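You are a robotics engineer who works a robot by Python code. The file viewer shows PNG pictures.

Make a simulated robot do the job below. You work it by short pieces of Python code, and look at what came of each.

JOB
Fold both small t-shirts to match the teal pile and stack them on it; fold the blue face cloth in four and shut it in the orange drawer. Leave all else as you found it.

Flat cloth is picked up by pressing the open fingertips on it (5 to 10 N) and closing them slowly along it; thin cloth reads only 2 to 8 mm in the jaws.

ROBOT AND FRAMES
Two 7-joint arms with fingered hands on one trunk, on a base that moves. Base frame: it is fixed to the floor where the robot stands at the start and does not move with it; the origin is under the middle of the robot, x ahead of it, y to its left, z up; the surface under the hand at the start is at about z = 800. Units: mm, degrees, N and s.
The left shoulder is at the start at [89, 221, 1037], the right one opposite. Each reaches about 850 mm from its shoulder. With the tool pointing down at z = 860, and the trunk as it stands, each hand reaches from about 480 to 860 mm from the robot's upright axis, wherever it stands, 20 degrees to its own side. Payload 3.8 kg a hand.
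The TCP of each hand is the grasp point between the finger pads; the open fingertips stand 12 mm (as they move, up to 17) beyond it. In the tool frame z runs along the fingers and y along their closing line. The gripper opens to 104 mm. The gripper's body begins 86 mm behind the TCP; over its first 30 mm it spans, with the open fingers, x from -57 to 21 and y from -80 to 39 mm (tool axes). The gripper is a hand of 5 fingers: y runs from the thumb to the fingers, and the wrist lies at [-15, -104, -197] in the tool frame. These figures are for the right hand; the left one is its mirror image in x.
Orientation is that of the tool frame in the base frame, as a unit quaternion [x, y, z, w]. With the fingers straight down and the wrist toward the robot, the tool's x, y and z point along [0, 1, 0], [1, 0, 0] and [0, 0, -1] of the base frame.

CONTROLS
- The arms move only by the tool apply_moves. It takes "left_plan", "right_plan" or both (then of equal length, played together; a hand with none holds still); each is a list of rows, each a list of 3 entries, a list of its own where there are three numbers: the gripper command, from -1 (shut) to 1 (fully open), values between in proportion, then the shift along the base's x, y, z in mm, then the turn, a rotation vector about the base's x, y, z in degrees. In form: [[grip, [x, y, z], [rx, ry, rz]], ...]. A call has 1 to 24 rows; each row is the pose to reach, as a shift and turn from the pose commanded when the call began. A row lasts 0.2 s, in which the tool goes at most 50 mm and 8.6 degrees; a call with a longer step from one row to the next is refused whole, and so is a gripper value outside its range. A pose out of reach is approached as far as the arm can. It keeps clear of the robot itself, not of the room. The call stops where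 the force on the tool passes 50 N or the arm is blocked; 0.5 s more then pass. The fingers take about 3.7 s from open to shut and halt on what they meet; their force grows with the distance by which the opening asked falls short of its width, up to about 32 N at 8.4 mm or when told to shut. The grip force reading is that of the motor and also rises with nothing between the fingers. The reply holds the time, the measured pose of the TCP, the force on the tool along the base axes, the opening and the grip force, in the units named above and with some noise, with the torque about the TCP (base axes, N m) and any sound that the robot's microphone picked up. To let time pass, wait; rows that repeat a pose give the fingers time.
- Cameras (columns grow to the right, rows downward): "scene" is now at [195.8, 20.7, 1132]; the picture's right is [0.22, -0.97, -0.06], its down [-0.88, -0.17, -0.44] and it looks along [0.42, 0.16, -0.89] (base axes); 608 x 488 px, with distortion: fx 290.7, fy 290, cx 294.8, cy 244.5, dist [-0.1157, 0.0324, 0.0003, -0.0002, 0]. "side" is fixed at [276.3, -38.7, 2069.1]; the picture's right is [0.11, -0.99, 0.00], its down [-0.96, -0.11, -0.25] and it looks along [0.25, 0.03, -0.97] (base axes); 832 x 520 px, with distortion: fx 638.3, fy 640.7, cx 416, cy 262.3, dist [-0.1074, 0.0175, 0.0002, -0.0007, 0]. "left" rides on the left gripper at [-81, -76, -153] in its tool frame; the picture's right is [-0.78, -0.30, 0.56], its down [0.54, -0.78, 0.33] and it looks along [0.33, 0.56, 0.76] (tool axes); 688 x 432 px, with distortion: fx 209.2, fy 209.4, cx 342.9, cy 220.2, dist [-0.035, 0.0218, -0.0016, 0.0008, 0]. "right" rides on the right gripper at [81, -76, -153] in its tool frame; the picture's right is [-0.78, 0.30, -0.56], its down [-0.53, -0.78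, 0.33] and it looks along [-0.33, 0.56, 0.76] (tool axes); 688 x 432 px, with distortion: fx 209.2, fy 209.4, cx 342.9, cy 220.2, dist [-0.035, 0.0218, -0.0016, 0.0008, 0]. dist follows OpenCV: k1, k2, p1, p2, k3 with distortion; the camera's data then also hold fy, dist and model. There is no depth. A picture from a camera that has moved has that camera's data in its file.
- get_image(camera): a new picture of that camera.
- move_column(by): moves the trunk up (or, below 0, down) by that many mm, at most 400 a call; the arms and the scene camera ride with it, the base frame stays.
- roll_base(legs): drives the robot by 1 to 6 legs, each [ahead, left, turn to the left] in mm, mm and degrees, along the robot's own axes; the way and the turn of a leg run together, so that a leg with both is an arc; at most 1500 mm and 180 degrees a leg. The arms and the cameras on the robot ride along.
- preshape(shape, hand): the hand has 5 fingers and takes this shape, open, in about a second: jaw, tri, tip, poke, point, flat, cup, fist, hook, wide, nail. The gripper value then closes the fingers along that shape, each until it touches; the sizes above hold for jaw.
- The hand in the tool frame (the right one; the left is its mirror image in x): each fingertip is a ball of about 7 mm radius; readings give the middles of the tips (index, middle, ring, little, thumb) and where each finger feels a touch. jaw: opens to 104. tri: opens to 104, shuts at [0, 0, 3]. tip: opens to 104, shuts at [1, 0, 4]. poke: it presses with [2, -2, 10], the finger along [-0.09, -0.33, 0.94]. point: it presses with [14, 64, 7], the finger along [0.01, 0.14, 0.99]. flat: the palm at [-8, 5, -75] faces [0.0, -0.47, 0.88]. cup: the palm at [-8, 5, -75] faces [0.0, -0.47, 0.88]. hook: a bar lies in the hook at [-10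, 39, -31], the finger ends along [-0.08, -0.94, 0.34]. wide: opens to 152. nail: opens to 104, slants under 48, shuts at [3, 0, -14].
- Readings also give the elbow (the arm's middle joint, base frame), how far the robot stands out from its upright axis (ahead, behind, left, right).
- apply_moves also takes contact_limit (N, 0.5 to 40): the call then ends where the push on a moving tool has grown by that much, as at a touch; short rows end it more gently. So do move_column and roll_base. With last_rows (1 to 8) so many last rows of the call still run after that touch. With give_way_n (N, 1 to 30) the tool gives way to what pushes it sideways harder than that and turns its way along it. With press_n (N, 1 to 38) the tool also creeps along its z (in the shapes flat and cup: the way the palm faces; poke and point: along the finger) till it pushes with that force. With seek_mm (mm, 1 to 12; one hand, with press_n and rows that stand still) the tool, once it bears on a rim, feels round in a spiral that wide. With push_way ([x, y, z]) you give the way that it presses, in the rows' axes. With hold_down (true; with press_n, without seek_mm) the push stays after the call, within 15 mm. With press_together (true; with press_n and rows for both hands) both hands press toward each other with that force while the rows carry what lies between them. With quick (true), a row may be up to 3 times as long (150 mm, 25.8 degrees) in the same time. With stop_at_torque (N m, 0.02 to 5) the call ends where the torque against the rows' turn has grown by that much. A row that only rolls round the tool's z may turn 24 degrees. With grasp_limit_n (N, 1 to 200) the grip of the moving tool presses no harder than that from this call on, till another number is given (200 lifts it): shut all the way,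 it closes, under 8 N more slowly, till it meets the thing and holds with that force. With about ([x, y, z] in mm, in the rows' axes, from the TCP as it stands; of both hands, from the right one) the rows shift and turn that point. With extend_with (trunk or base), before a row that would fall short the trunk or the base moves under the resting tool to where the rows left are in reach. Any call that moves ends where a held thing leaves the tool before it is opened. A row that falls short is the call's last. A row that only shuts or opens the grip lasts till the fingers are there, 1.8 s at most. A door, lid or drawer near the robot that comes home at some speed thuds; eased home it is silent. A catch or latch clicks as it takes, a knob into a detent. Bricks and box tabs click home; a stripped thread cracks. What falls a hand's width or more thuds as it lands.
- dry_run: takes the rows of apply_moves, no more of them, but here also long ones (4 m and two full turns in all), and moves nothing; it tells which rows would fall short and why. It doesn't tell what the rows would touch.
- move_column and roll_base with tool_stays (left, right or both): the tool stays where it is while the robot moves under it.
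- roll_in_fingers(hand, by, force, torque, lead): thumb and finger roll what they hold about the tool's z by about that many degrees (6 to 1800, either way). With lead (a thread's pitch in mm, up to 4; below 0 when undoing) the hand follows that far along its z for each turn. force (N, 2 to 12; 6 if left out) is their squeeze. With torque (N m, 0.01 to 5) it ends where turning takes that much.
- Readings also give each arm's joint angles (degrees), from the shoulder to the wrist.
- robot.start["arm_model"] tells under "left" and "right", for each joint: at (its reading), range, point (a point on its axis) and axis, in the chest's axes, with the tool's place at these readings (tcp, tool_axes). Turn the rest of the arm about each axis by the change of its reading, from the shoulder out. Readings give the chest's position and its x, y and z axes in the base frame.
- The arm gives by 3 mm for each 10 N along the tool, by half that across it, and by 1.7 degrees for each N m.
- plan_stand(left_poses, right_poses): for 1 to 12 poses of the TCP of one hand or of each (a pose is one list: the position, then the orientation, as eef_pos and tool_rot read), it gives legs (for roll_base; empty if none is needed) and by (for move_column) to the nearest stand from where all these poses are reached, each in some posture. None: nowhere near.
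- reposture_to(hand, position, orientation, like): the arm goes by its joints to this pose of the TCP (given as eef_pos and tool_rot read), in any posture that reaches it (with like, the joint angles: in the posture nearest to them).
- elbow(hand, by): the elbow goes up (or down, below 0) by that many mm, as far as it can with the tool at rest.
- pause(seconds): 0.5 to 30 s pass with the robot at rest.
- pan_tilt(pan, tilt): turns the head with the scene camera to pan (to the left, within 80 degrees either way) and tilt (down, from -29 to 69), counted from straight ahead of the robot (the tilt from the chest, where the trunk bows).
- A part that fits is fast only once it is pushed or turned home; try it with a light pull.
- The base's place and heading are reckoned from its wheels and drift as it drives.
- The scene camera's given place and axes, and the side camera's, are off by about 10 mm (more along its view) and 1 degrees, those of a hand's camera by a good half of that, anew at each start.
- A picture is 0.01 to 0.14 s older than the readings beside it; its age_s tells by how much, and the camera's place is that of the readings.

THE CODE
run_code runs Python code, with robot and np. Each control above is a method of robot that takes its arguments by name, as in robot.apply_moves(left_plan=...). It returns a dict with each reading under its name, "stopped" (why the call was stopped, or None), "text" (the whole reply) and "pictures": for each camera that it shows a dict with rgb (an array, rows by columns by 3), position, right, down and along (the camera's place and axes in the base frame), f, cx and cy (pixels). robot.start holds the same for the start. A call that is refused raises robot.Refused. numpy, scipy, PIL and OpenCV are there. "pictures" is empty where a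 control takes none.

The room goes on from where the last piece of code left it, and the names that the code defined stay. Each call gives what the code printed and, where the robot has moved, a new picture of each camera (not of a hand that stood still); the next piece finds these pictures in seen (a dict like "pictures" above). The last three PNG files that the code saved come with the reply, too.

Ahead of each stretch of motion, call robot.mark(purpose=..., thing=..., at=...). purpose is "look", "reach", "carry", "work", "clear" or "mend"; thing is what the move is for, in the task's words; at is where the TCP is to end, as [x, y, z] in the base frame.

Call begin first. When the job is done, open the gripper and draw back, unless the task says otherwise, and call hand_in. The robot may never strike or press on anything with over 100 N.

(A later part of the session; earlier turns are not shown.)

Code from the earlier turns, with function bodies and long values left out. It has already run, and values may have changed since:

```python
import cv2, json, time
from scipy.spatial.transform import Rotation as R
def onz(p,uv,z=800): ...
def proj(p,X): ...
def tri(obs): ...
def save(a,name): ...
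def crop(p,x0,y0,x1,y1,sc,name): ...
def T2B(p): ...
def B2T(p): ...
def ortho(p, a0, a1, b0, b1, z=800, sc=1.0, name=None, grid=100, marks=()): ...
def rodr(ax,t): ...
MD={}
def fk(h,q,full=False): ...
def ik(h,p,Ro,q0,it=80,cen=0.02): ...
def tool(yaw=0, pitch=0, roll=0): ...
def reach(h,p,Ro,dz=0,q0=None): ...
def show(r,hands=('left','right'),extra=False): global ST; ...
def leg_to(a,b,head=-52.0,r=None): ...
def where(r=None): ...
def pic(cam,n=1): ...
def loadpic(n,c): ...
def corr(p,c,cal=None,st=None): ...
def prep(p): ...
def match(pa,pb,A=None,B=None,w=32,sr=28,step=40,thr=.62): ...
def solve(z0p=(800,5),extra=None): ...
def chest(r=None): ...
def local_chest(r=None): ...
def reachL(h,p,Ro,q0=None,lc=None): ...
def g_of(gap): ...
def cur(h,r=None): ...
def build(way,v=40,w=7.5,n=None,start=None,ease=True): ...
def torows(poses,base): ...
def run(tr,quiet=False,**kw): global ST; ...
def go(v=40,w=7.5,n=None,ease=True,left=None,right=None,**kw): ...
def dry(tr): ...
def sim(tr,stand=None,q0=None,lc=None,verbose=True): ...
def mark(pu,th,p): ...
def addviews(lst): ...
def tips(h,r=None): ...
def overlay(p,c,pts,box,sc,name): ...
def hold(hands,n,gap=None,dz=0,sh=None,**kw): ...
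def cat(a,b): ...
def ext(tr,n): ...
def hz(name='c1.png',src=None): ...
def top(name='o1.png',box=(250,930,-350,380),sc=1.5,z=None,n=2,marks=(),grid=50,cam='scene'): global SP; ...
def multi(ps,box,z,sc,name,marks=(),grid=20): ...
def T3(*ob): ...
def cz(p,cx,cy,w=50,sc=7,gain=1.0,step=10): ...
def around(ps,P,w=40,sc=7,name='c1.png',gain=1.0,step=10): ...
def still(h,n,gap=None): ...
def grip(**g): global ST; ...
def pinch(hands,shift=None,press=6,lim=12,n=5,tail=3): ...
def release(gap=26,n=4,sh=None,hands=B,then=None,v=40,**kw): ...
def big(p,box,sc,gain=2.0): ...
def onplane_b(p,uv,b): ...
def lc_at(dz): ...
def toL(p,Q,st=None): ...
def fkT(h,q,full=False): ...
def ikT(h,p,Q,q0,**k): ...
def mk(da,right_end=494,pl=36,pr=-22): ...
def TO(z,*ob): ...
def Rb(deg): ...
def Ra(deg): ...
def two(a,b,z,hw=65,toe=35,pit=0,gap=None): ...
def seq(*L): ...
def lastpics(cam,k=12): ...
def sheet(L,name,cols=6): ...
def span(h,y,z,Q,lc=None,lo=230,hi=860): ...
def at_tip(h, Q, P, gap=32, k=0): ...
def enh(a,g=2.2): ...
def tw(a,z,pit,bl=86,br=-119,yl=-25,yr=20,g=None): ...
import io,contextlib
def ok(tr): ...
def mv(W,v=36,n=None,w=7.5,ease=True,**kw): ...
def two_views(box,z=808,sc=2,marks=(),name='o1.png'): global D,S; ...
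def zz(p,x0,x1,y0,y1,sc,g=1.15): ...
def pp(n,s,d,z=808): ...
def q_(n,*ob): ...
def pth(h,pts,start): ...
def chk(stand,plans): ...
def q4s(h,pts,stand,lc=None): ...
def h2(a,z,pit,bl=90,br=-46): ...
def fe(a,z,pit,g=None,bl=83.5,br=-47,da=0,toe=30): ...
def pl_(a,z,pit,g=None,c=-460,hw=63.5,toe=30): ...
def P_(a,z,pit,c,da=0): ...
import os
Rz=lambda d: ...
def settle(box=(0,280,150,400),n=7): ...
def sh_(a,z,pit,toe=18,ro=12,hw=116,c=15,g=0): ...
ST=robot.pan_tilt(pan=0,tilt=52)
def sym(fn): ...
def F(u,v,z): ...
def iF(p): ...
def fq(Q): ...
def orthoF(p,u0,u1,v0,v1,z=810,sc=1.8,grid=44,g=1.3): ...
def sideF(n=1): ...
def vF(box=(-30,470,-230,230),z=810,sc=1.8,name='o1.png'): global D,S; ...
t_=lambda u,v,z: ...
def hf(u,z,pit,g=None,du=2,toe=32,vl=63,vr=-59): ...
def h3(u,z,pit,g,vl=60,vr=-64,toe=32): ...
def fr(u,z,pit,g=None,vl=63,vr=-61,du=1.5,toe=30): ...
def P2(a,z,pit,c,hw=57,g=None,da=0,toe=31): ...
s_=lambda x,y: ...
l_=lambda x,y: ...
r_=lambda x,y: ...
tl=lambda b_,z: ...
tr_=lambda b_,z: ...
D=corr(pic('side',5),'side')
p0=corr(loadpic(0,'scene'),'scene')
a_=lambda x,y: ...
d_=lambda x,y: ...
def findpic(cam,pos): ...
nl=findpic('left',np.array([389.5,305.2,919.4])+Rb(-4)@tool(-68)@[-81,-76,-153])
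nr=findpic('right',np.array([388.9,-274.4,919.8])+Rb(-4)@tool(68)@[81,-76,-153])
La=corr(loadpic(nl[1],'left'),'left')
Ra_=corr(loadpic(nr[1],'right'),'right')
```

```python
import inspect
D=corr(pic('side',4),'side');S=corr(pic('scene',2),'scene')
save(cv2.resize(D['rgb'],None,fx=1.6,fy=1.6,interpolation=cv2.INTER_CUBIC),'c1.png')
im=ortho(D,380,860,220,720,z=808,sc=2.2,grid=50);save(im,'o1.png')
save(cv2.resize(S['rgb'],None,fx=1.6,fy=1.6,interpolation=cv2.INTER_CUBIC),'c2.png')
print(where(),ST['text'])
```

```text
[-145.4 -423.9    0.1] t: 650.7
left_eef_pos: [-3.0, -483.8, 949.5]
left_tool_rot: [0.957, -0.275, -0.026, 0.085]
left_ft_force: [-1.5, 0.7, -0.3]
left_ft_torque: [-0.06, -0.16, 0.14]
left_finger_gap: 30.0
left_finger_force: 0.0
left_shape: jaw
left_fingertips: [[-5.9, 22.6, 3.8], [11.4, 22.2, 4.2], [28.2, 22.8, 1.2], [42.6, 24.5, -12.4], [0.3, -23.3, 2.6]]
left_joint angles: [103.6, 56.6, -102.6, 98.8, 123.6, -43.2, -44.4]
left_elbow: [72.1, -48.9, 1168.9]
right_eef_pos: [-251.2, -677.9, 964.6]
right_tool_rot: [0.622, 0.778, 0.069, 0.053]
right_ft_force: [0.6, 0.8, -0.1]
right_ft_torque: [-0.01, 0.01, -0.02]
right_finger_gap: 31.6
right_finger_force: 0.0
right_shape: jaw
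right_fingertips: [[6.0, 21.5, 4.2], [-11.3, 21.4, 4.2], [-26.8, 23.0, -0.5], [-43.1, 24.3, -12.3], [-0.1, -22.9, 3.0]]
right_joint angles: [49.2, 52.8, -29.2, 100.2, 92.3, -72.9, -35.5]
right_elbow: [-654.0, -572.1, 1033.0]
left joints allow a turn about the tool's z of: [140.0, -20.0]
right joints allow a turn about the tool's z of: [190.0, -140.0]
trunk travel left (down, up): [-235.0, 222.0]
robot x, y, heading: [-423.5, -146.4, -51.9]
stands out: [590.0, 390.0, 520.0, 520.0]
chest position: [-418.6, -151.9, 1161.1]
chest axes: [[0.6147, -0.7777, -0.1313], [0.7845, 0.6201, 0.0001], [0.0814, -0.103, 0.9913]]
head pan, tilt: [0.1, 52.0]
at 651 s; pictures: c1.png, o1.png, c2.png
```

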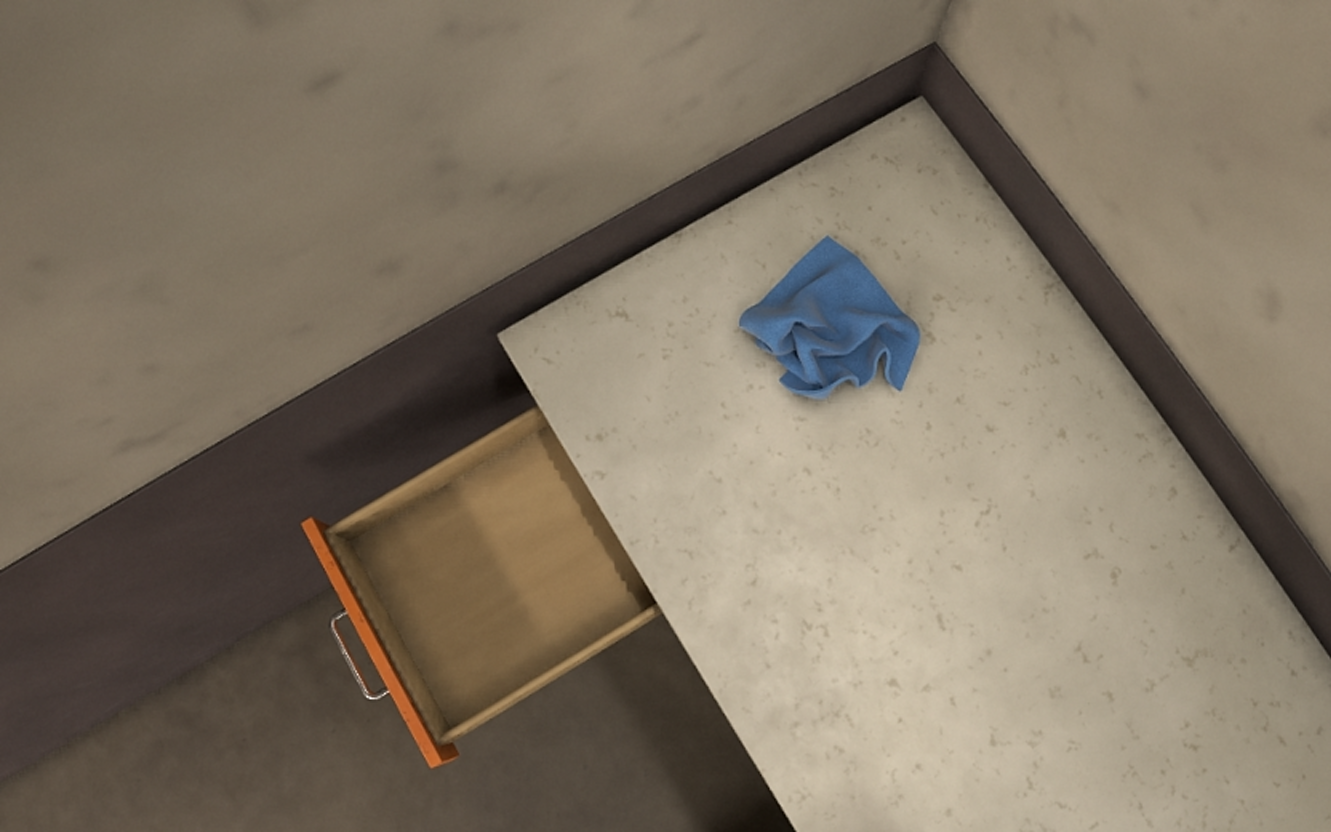

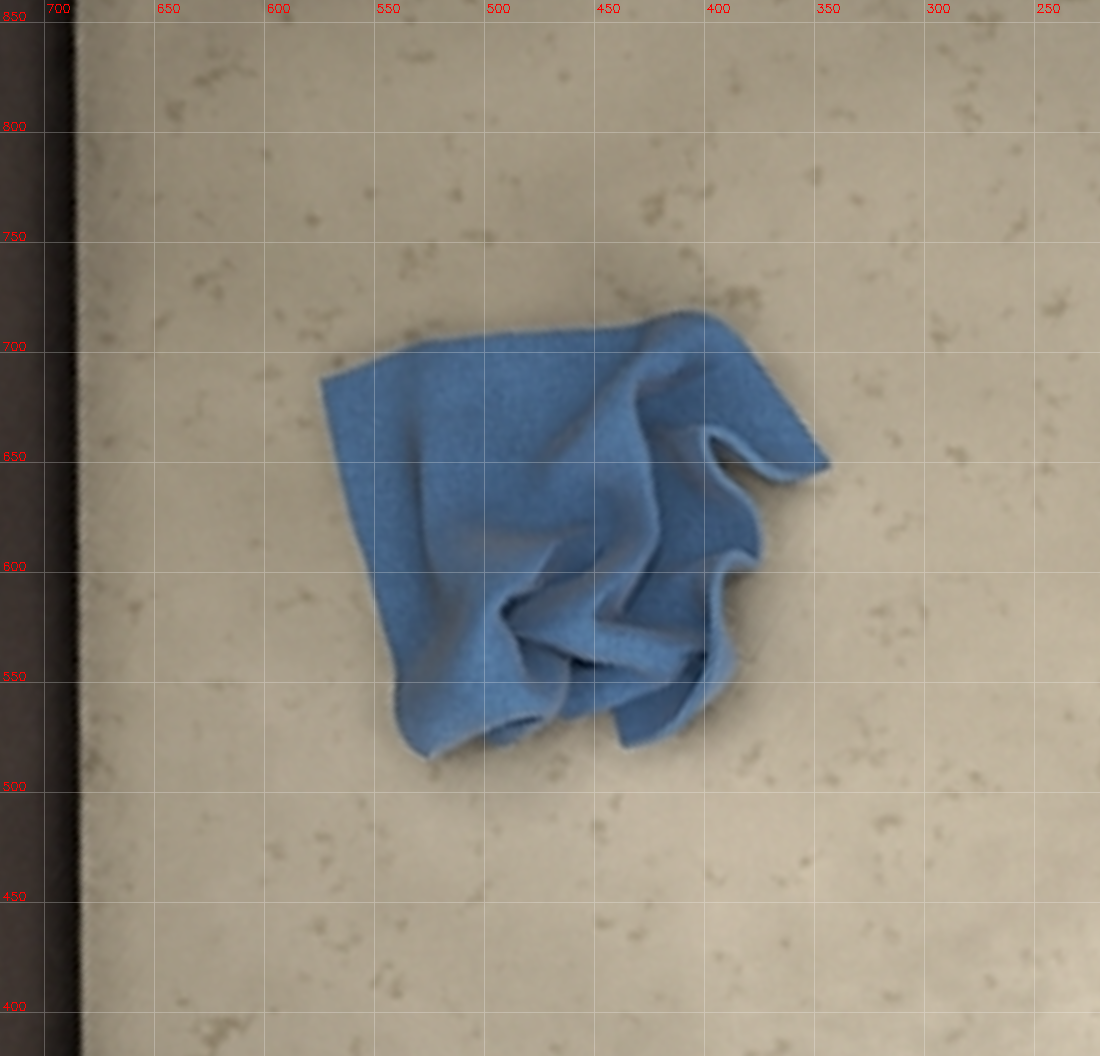

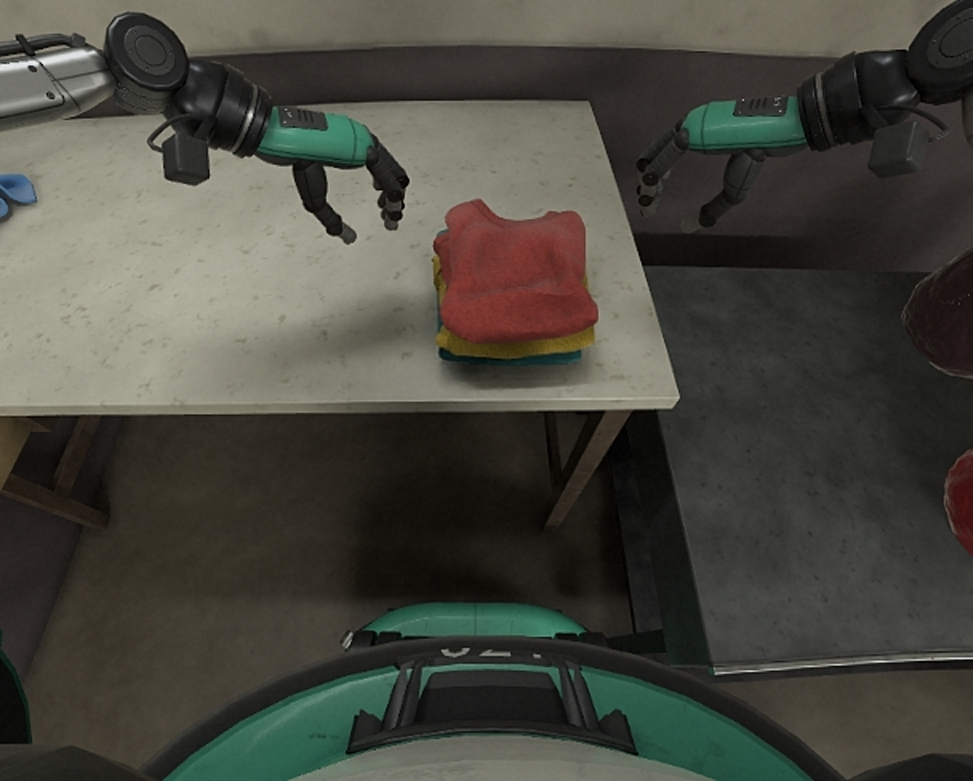

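```python
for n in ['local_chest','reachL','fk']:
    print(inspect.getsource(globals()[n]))
print(local_chest());print(local_chest(robot.start))
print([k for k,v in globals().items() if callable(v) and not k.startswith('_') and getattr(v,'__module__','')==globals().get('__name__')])
def rob(p,st): return (Rz(-st[2])@(np.array(p,float)-[st[0],st[1],0])).round()
for st in [(-10,20,30),(0,30,30),(-5,30,36)]:
    print(st,rob([647,342,0],st),rob([519,435,0],st))
```

```text
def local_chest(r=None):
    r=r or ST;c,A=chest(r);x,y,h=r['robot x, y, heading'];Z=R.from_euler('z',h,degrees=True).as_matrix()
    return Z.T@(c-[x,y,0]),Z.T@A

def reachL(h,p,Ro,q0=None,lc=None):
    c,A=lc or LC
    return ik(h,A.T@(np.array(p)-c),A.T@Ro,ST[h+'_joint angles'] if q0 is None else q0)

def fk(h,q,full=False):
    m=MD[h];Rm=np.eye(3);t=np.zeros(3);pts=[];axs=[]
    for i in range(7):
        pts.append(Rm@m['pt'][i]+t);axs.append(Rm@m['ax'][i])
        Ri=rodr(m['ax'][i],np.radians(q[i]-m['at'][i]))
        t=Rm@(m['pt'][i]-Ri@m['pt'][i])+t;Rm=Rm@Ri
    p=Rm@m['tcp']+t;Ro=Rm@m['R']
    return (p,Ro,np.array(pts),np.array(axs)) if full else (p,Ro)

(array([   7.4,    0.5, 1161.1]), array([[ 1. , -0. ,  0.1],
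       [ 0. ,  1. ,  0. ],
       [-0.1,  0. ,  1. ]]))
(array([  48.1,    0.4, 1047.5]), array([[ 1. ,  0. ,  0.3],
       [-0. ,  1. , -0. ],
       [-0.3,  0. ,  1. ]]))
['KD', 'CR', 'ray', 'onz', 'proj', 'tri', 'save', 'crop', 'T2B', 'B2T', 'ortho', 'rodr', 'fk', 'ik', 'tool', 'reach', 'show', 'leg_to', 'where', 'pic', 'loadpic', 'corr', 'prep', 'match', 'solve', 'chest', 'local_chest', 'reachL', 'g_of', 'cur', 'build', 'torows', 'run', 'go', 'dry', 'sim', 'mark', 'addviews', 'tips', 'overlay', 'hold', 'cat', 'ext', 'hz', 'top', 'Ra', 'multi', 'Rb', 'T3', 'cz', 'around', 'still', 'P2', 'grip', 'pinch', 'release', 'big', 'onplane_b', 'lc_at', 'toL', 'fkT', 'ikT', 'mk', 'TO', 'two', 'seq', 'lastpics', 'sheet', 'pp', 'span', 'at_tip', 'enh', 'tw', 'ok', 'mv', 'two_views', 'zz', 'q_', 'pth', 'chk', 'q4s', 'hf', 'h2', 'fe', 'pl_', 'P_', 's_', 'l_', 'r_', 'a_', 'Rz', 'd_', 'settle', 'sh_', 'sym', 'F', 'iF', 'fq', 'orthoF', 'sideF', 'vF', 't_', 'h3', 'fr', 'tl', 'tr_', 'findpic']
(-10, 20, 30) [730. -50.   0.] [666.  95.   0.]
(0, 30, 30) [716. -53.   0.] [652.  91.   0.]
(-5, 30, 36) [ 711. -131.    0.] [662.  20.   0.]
at 651 s; pictures: none, as the robot has not moved
```

```python
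def lcz(dz):
    c0,A0=local_chest();c1,A1=local_chest(robot.start);u=-dz/106.
    b0=np.degrees(np.arctan2(A0[0,2],A0[2,2]));b1=np.degrees(np.arctan2(A1[0,2],A1[2,2]))
    return c0*(1-u)+c1*u,R.from_euler('y',b0*(1-u)+b1*u,degrees=True).as_matrix()
def tq(h,pts,dz=0,q=None,lab=''):
    # pts in the robot frame
    q=np.array(ST[h+'_joint angles'] if q is None else q,float);lc=lcz(dz)
    pp,RR=fk(h,q);st={h:(lc[1]@pp+lc[0],lc[1]@RR)}
    out=[]
    for pt in pts:
        tr=build({h:[pt]},v=25,start=st)[h];E=[];mg=[]
        for p,Q,g in tr:
            q,e1,e2=reachL(h,p,Q,q,lc);E.append(max(e1,3*e2));mg.append(np.minimum(q-MD[h]['rng'][:,0],MD[h]['rng'][:,1]-q).min())
        el=lc[1]@fk(h,q,True)[2][3]+lc[0];st={h:tr[-1][:2]}
        out.append('e%d q4 %d m%d elb%s'%(max(E),q[3],min(mg),el.round().astype(int).tolist()))
    print(h,dz,lab,' | '.join(out));return q
for dz in (0,-50,-100):
    for yr,yl in((40,-57),(25,-40),(10,-30)):
        tq('right',[([725,-45,900],tool(yr)),([735,-40,812],tool(yr))],dz,lab=yr)
        tq('left',[([665,90,900],tool(yl)),([672,85,812],tool(yl))],dz,lab=yl)
```

```text
right 0 40 e0 q4 24 m22 elb[336, -204, 1108] | e24 q4 4 m2 elb[325, -157, 1090]
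left 0 -57 e0 q4 54 m45 elb[316, 309, 1079] | e0 q4 41 m38 elb[314, 274, 1046]
right 0 25 e0 q4 38 m29 elb[332, -227, 1088] | e8 q4 4 m2 elb[324, -147, 1093]
left 0 -40 e0 q4 65 m46 elb[308, 330, 1080] | e0 q4 55 m44 elb[305, 302, 1041]
right 0 10 e0 q4 43 m29 elb[331, -227, 1086] | e0 q4 10 m8 elb[323, -151, 1087]
left 0 -30 e0 q4 69 m46 elb[307, 335, 1082] | e0 q4 60 m45 elb[302, 309, 1041]
right -50 40 e0 q4 43 m33 elb[354, -249, 1052] | e0 q4 29 m26 elb[350, -215, 1030]
left -50 -57 e0 q4 64 m47 elb[331, 333, 1044] | e0 q4 58 m46 elb[327, 315, 1005]
right -50 25 e0 q4 52 m35 elb[351, -259, 1046] | e0 q4 41 m30 elb[347, -234, 1018]
left -50 -40 e0 q4 73 m46 elb[324, 349, 1046] | e0 q4 68 m50 elb[320, 334, 1007]
right -50 10 e0 q4 55 m35 elb[352, -256, 1049] | e0 q4 45 m30 elb[347, -233, 1019]
left -50 -30 e0 q4 77 m46 elb[323, 352, 1048] | e0 q4 72 m51 elb[319, 339, 1009]
right -100 40 e0 q4 53 m38 elb[372, -272, 1017] | e0 q4 48 m35 elb[368, -260, 982]
left -100 -57 e0 q4 70 m42 elb[347, 346, 1007] | e0 q4 68 m43 elb[342, 340, 970]
right -100 25 e0 q4 59 m39 elb[370, -279, 1017] | e0 q4 55 m37 elb[367, -269, 981]
left -100 -40 e0 q4 79 m45 elb[341, 359, 1009] | e0 q4 77 m46 elb[336, 355, 973]
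right -100 10 e0 q4 62 m39 elb[372, -275, 1024] | e0 q4 57 m37 elb[369, -266, 988]
left -100 -30 e0 q4 82 m44 elb[340, 361, 1011] | e0 q4 80 m45 elb[335, 357, 976]
at 651 s; pictures: none, as the robot has not moved
```

```python
mark('reach','blue face cloth',[480,330,900])
leg=leg_to(-15,35,head=-22);print(leg)
r=robot.roll_base(legs=[leg]);show(r,extra=True);print(where())
if not r['stopped']:
    r=robot.move_column(by=-55);show(r,extra=True)
    r=robot.pan_tilt(pan=0,tilt=36);ST=r;print(where())
```

```text
[247.84622678678056, 413.9460398116701, 29.9]
t 653.9 stopped None
left T [381.3 397.9 950. ] y [0.74, -0.64, 0.18] z [0.13, -0.12, -0.98] F [-1.1 -0.9 -0.1] gap 30.0 gf 0.1 q [103.6, 56.5, -102.5, 98.6, 123.7, -43.3, -44.6] elb [ -37.4  536.8 1170.2]
right T [535.9 123.4 964.7] y [-0.07, 0.98, 0.17] z [-0.02, 0.17, -0.99] F [-0.4  0.7 -0.4] gap 31.6 gf 0.1 q [49.3, 52.6, -29.3, 100.0, 92.4, -73.0, -35.7] elb [ 371.  -259.4 1033.1]
  | trunk travel left (down, up): [-234.0, 223.0]
  | robot x, y, heading: [15.2, 35.4, -22.2]
  | stands out: [590.0, 390.0, 520.0, 520.0]
  | chest position: [22.8, 29.8, 1161.4]
  | chest axes: [[0.9173, -0.3759, -0.1312], [0.379, 0.9254, -0.001], [0.1218, -0.0488, 0.9914]]
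  | head pan, tilt: [0.1, 52.0]
[-18.5  33.8  29.8]
t 655.2 stopped None
left T [381.2 396.7 896.3] y [0.75, -0.64, 0.18] z [0.13, -0.12, -0.98] F [-0.9 -1.  -0.3] gap 30.0 gf 0.0 q [66.1, 53.6, -49.7, 103.9, 96.4, -63.4, -32.5] elb [ -32.5  531.9 1000.1]
right T [536.  122.4 911.8] y [-0.07, 0.98, 0.17] z [-0.01, 0.17, -0.98] F [-0.7  0.4 -0.8] gap 31.6 gf 0.2 q [46.0, 49.2, -18.6, 105.2, 87.9, -78.6, -33.4] elb [ 375.3 -247.6  947.9]
  | trunk travel left (down, up): [-179.0, 278.0]
  | robot x, y, heading: [15.0, 35.2, -22.2]
  | stands out: [590.0, 390.0, 520.0, 520.0]
  | chest position: [40.5, 21.4, 1103.3]
  | chest axes: [[0.9064, -0.3715, -0.2009], [0.3792, 0.9253, 0.0], [0.1859, -0.0762, 0.9796]]
  | head pan, tilt: [0.1, 52.0]
[-18.6  33.4  29.8]
at 656 s; pictures: scene, right, left, side
```

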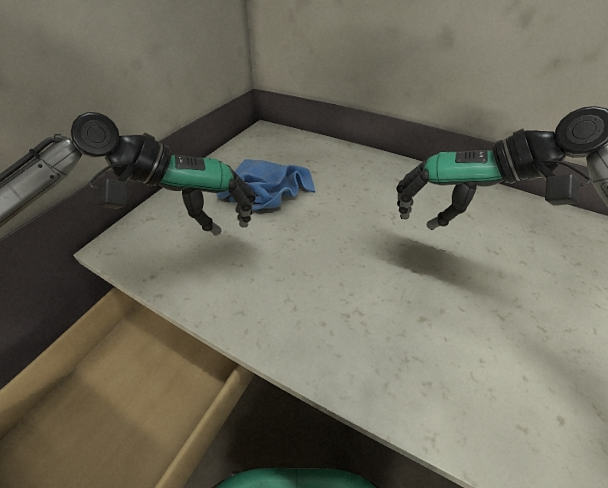

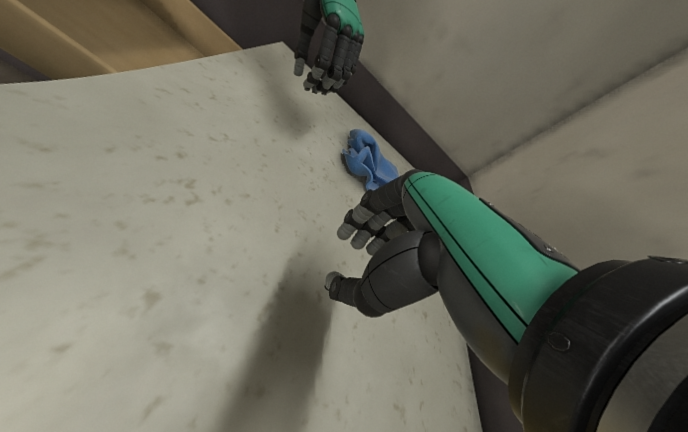

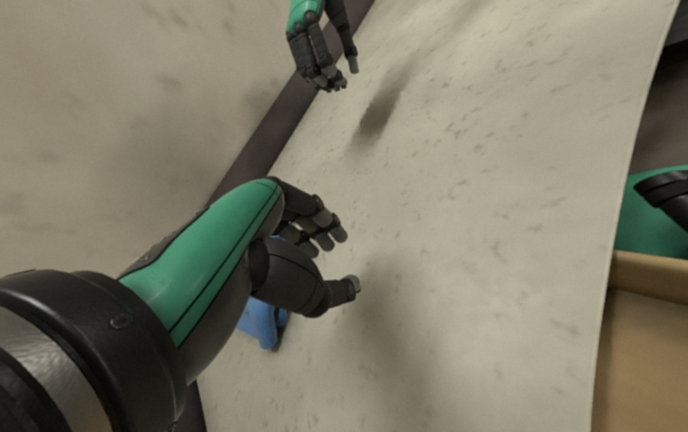

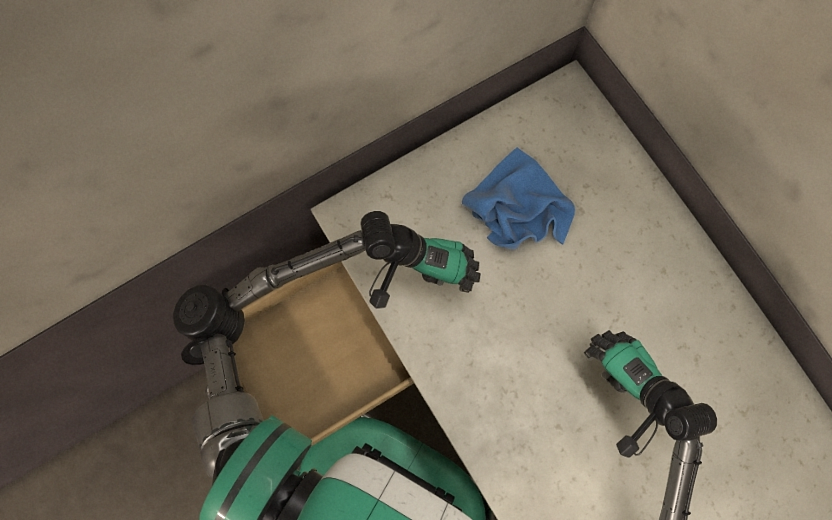

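```python
S=corr(pic('scene',5),'scene');D0=corr(pic('side',4),'side')
a=ortho(S,240,700,-50,660,z=802,sc=1,grid=0);b=ortho(D0,240,700,-50,660,z=802,sc=1,grid=0)
save(np.hstack([ortho(S,200,780,-50,700,z=802,sc=1.1),ortho(D0,200,780,-50,700,z=802,sc=1.1)]),'o1.png')
def hp(x):
    g=cv2.cvtColor(x,cv2.COLOR_RGB2GRAY).astype(np.float32);return np.clip(cv2.GaussianBlur(g,(0,0),2)-cv2.GaussianBlur(g,(0,0),8),-8,8)
def off(S,D,boxes):
    for a0,a1,b0,b1 in boxes:
        A=hp(ortho(S,a0,a1,b0,b1,z=802,sc=1,grid=0));Bm=hp(ortho(D,a0-40,a1+40,b0-40,b1+40,z=802,sc=1,grid=0))
        m=cv2.matchTemplate(Bm,A,cv2.TM_CCOEFF_NORMED);y,x=np.unravel_index(m.argmax(),m.shape);print((a0,a1,b0,b1),'scene-side',y-40,x-40,round(float(m.max()),2))
off(S,D0,[(260,380,80,260),(380,500,170,330),(280,400,-100,80),(500,640,220,330)])
save(zz(S,215,335,145,225,9,1.3),'c1.png')
```

```text
(260, 380, 80, 260) scene-side -7 13 0.79
(380, 500, 170, 330) scene-side -9 15 0.63
(280, 400, -100, 80) scene-side -5 13 0.5
(500, 640, 220, 330) scene-side -10 18 0.78
at 656 s; pictures: o1.png, c1.png
```

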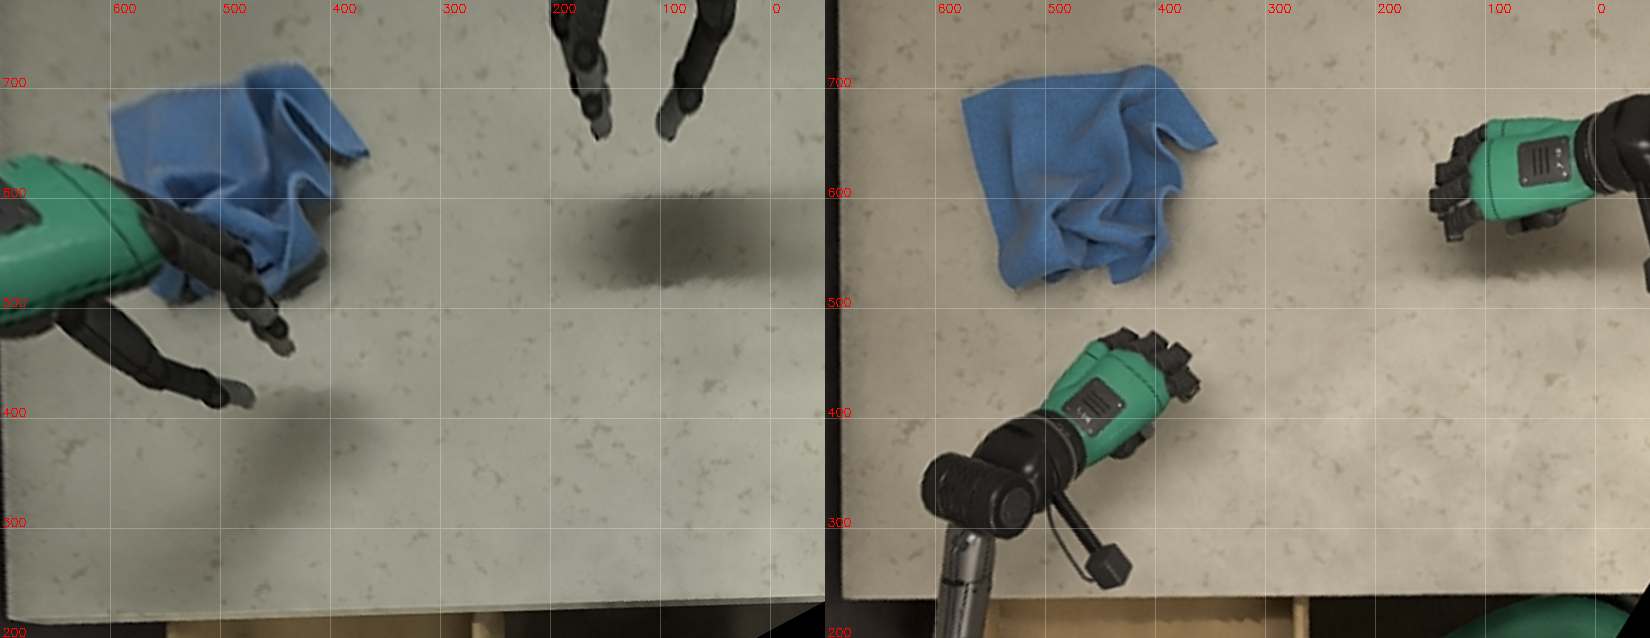

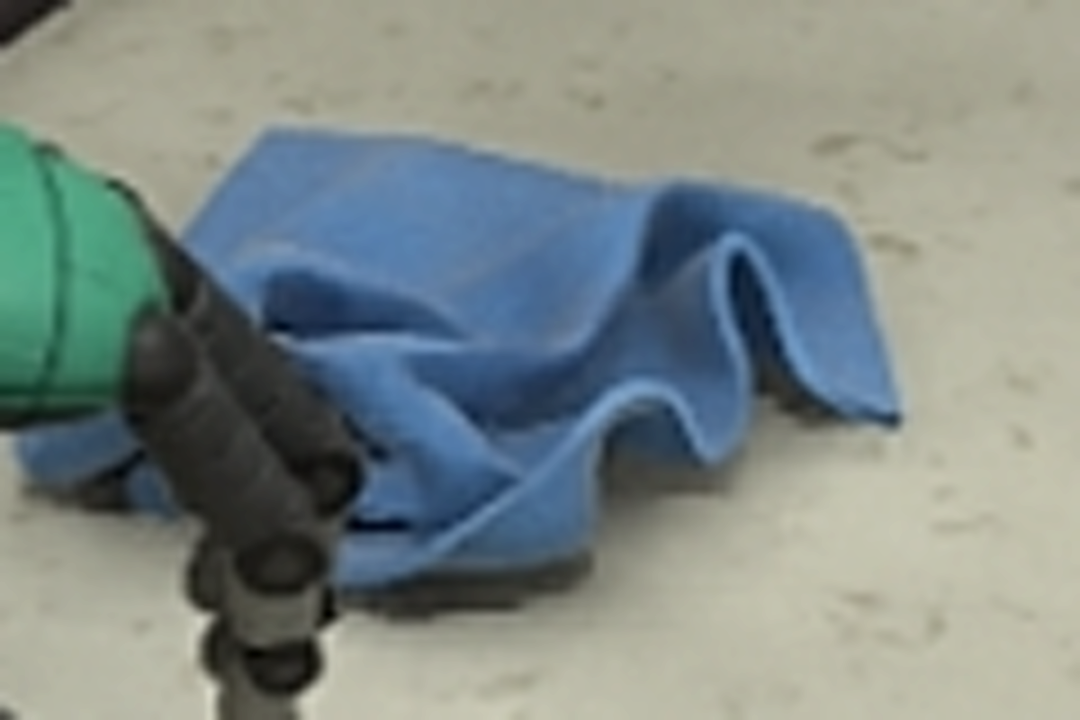

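```python
DROT=1.05;DOFF=np.array([-4.5,7.,0])
def sideF(n=1):
    t=T2B(DOFF);return corr(pic('side',n),'side',st=(t[0],t[1],DROT))
D=sideF(4);off(S,D,[(260,380,80,260),(380,500,170,330),(280,400,-100,80),(500,640,220,330)])
Rr=corr(pic('right',4),'right');Ll=corr(pic('left',4),'left')
save(np.hstack([zz(Rr,325,415,115,205,9,1.4),zz(Ll,225,315,275,365,9,1.4)]),'c1.png')
save(ortho(D,480,740,330,620,z=808,sc=4,grid=20),'o1.png')
```

```text
(260, 380, 80, 260) scene-side 0 0 0.82
(380, 500, 170, 330) scene-side -1 0 0.67
(280, 400, -100, 80) scene-side 0 0 0.53
(500, 640, 220, 330) scene-side -1 1 0.83
at 656 s; pictures: c1.png, o1.png
```

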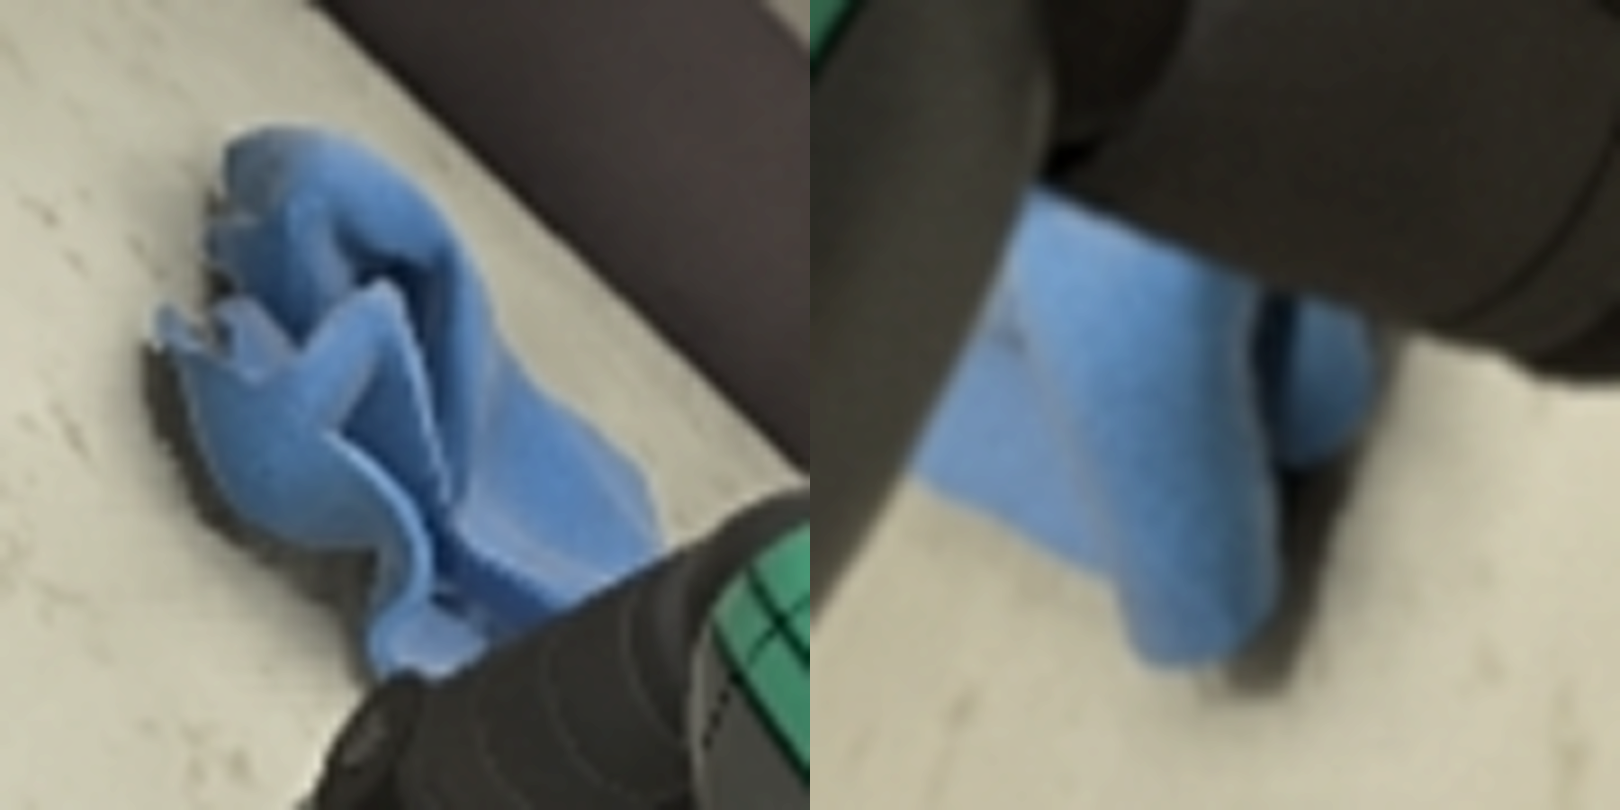

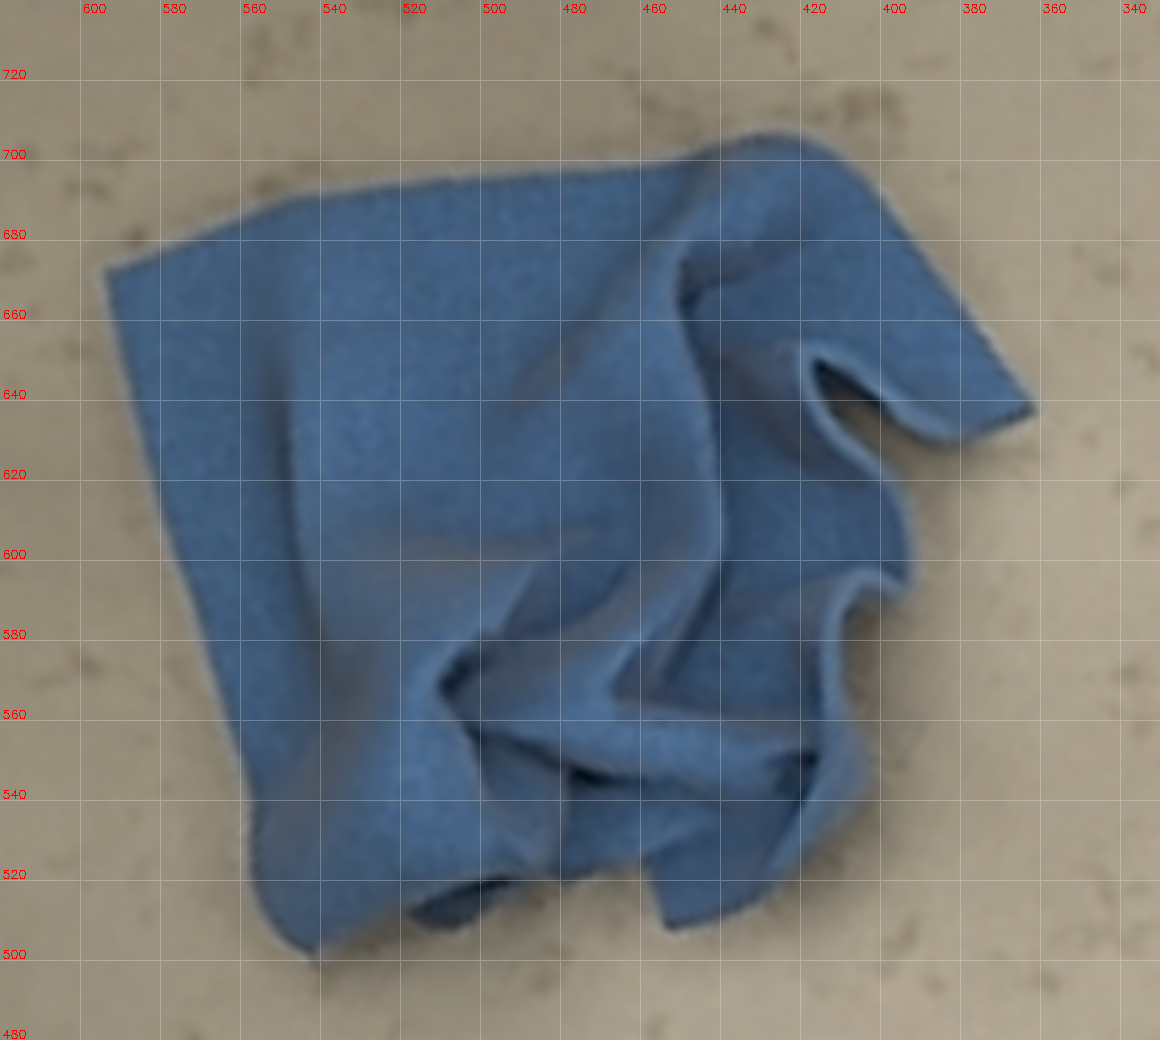

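```python
mark('reach','blue face cloth',[512,438,812])
W=dict(left=[([500,436,880],tool(10),32)],right=[([634,368,875],tool(58),34)])
tr=build(W,v=36);sim(tr)
r=mv(W,v=36)
Rr=corr(pic('right',4),'right');Ll=corr(pic('left',4),'left');S=corr(pic('scene',4),'scene')
save(np.hstack([zz(Ll,250,450,170,370,4,1.3),zz(Rr,240,440,170,370,4,1.3)]),'c1.png')
```

```text
left bad [] of 9 elbow min 1000 margin 41 q [ 81.  33. -64.  86.  55. -69.  28.]
right bad [] of 9 elbow min 971 margin 31 q [ 87.   8. -60.  46.  58. -62.   3.]
t 659.3 stopped None
left T [499.4 436.1 879.8] y [0.98, 0.18, 0.01] z [0.01, 0.0, -1.0] F [-0.2 -0.5 -0.7] gap 31.4 gf 0.0 q [78.5, 32.8, -60.7, 86.5, 52.4, -70.6, 27.5] elb [  76.6  496.  1007.1]
right T [634.3 369.5 874. ] y [0.53, 0.85, 0.0] z [-0.0, 0.0, -1.0] F [ 0.4  0.4 -0.2] gap 35.0 gf 0.0 q [81.9, 4.3, -44.5, 45.4, 45.0, -66.1, -1.2] elb [ 397.6   11.8 1016.8]
  | left joints allow a turn about the tool's z of: [80.0, -110.0]
  | right joints allow a turn about the tool's z of: [60.0, -20.0]
at 659 s; pictures: scene, right, left, side, c1.png
```

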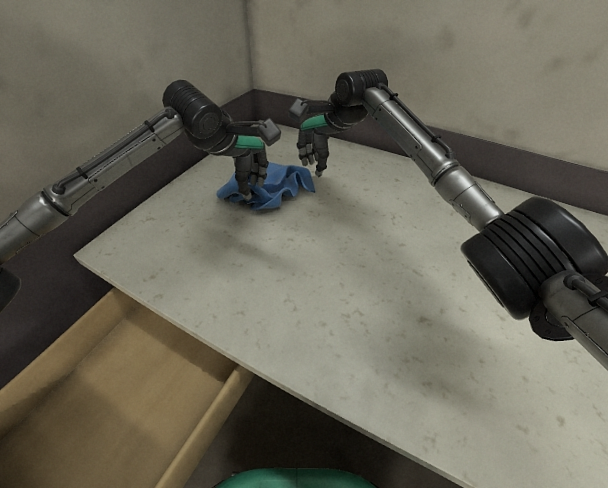

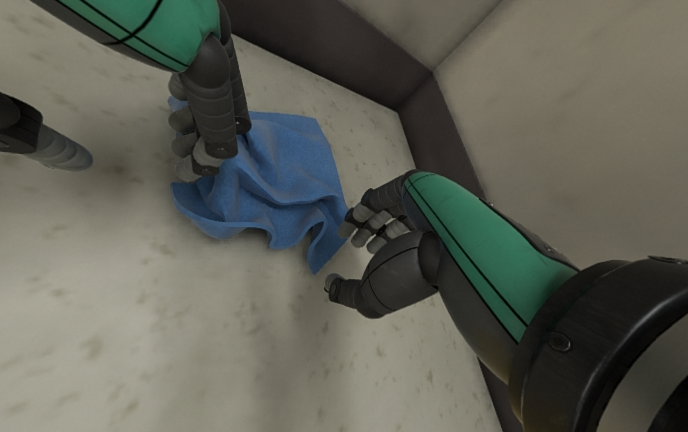

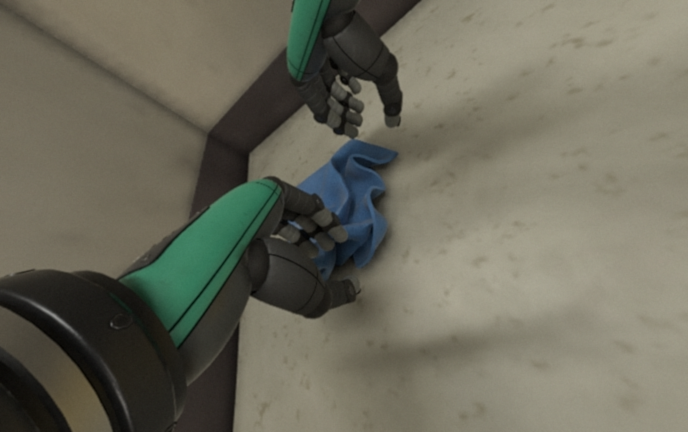

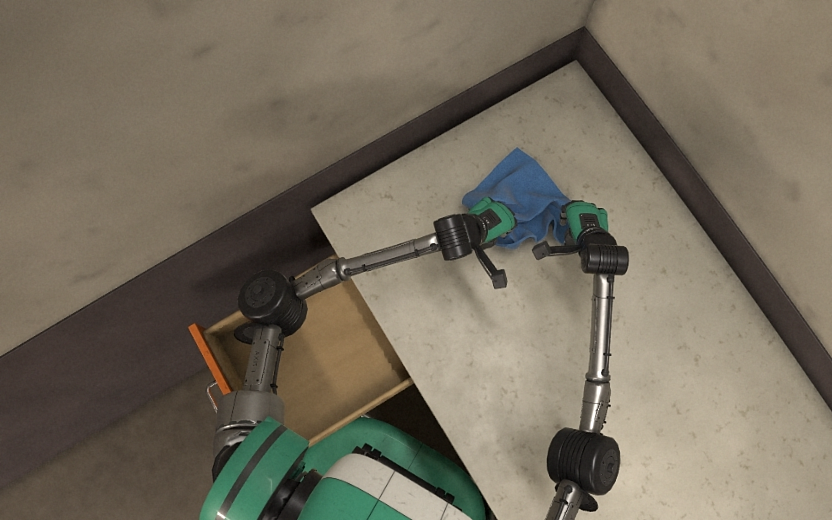

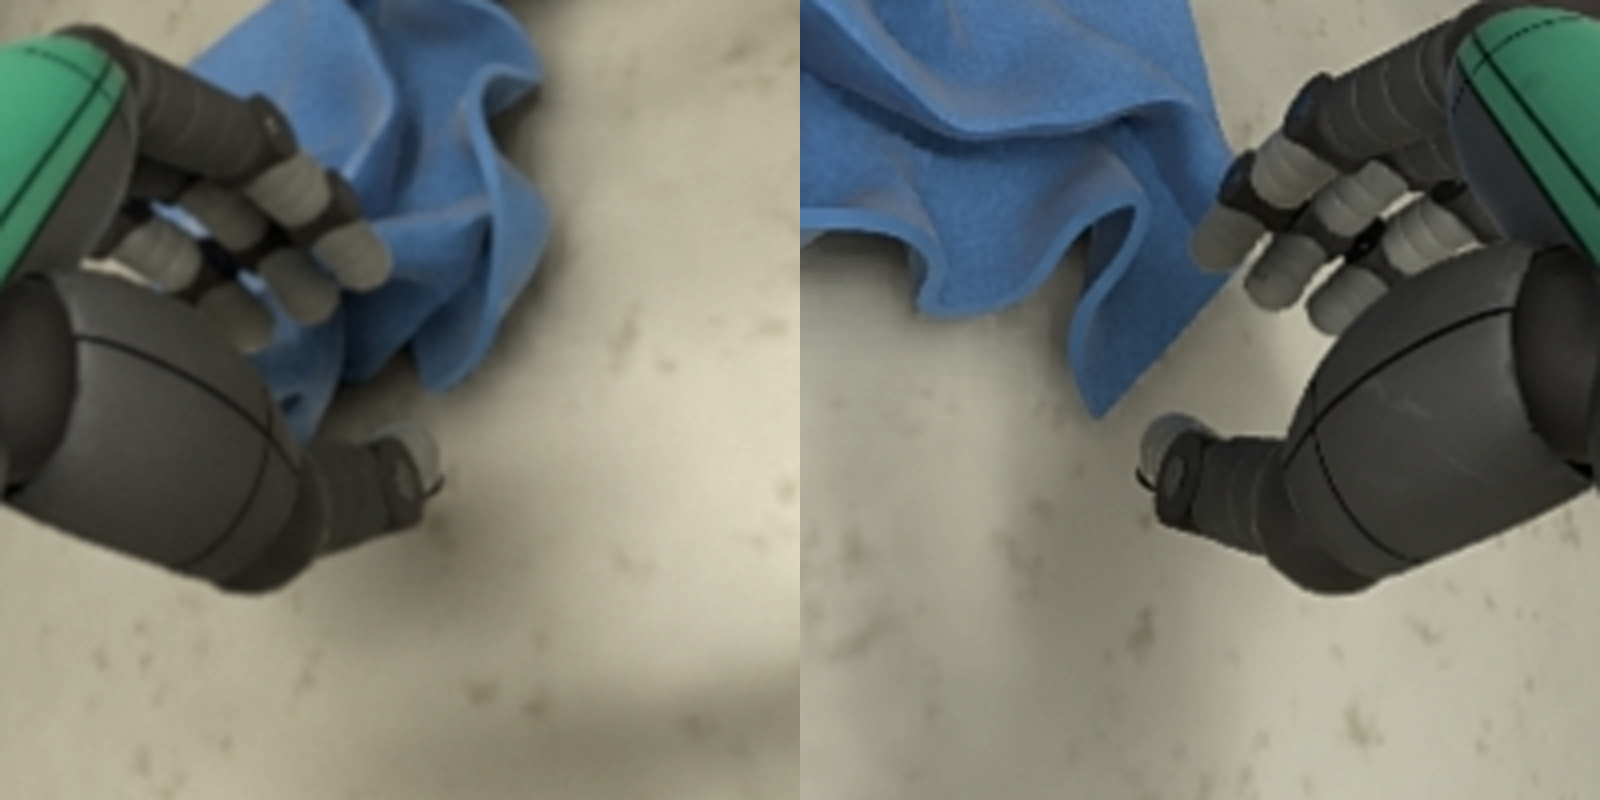

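```python
save(np.hstack([zz(Rr,160,260,160,260,8,1.5),zz(Ll,315,415,190,290,8,1.5)]),'c1.png')
save(np.hstack([zz(Rr,260,360,185,285,8,1.5),zz(Ll,320,420,120,220,8,1.5)]),'c2.png')
save(zz(S,215,335,145,225,10,1.3),'o1.png')
```

```text
at 659 s; pictures: c1.png, c2.png, o1.png
```

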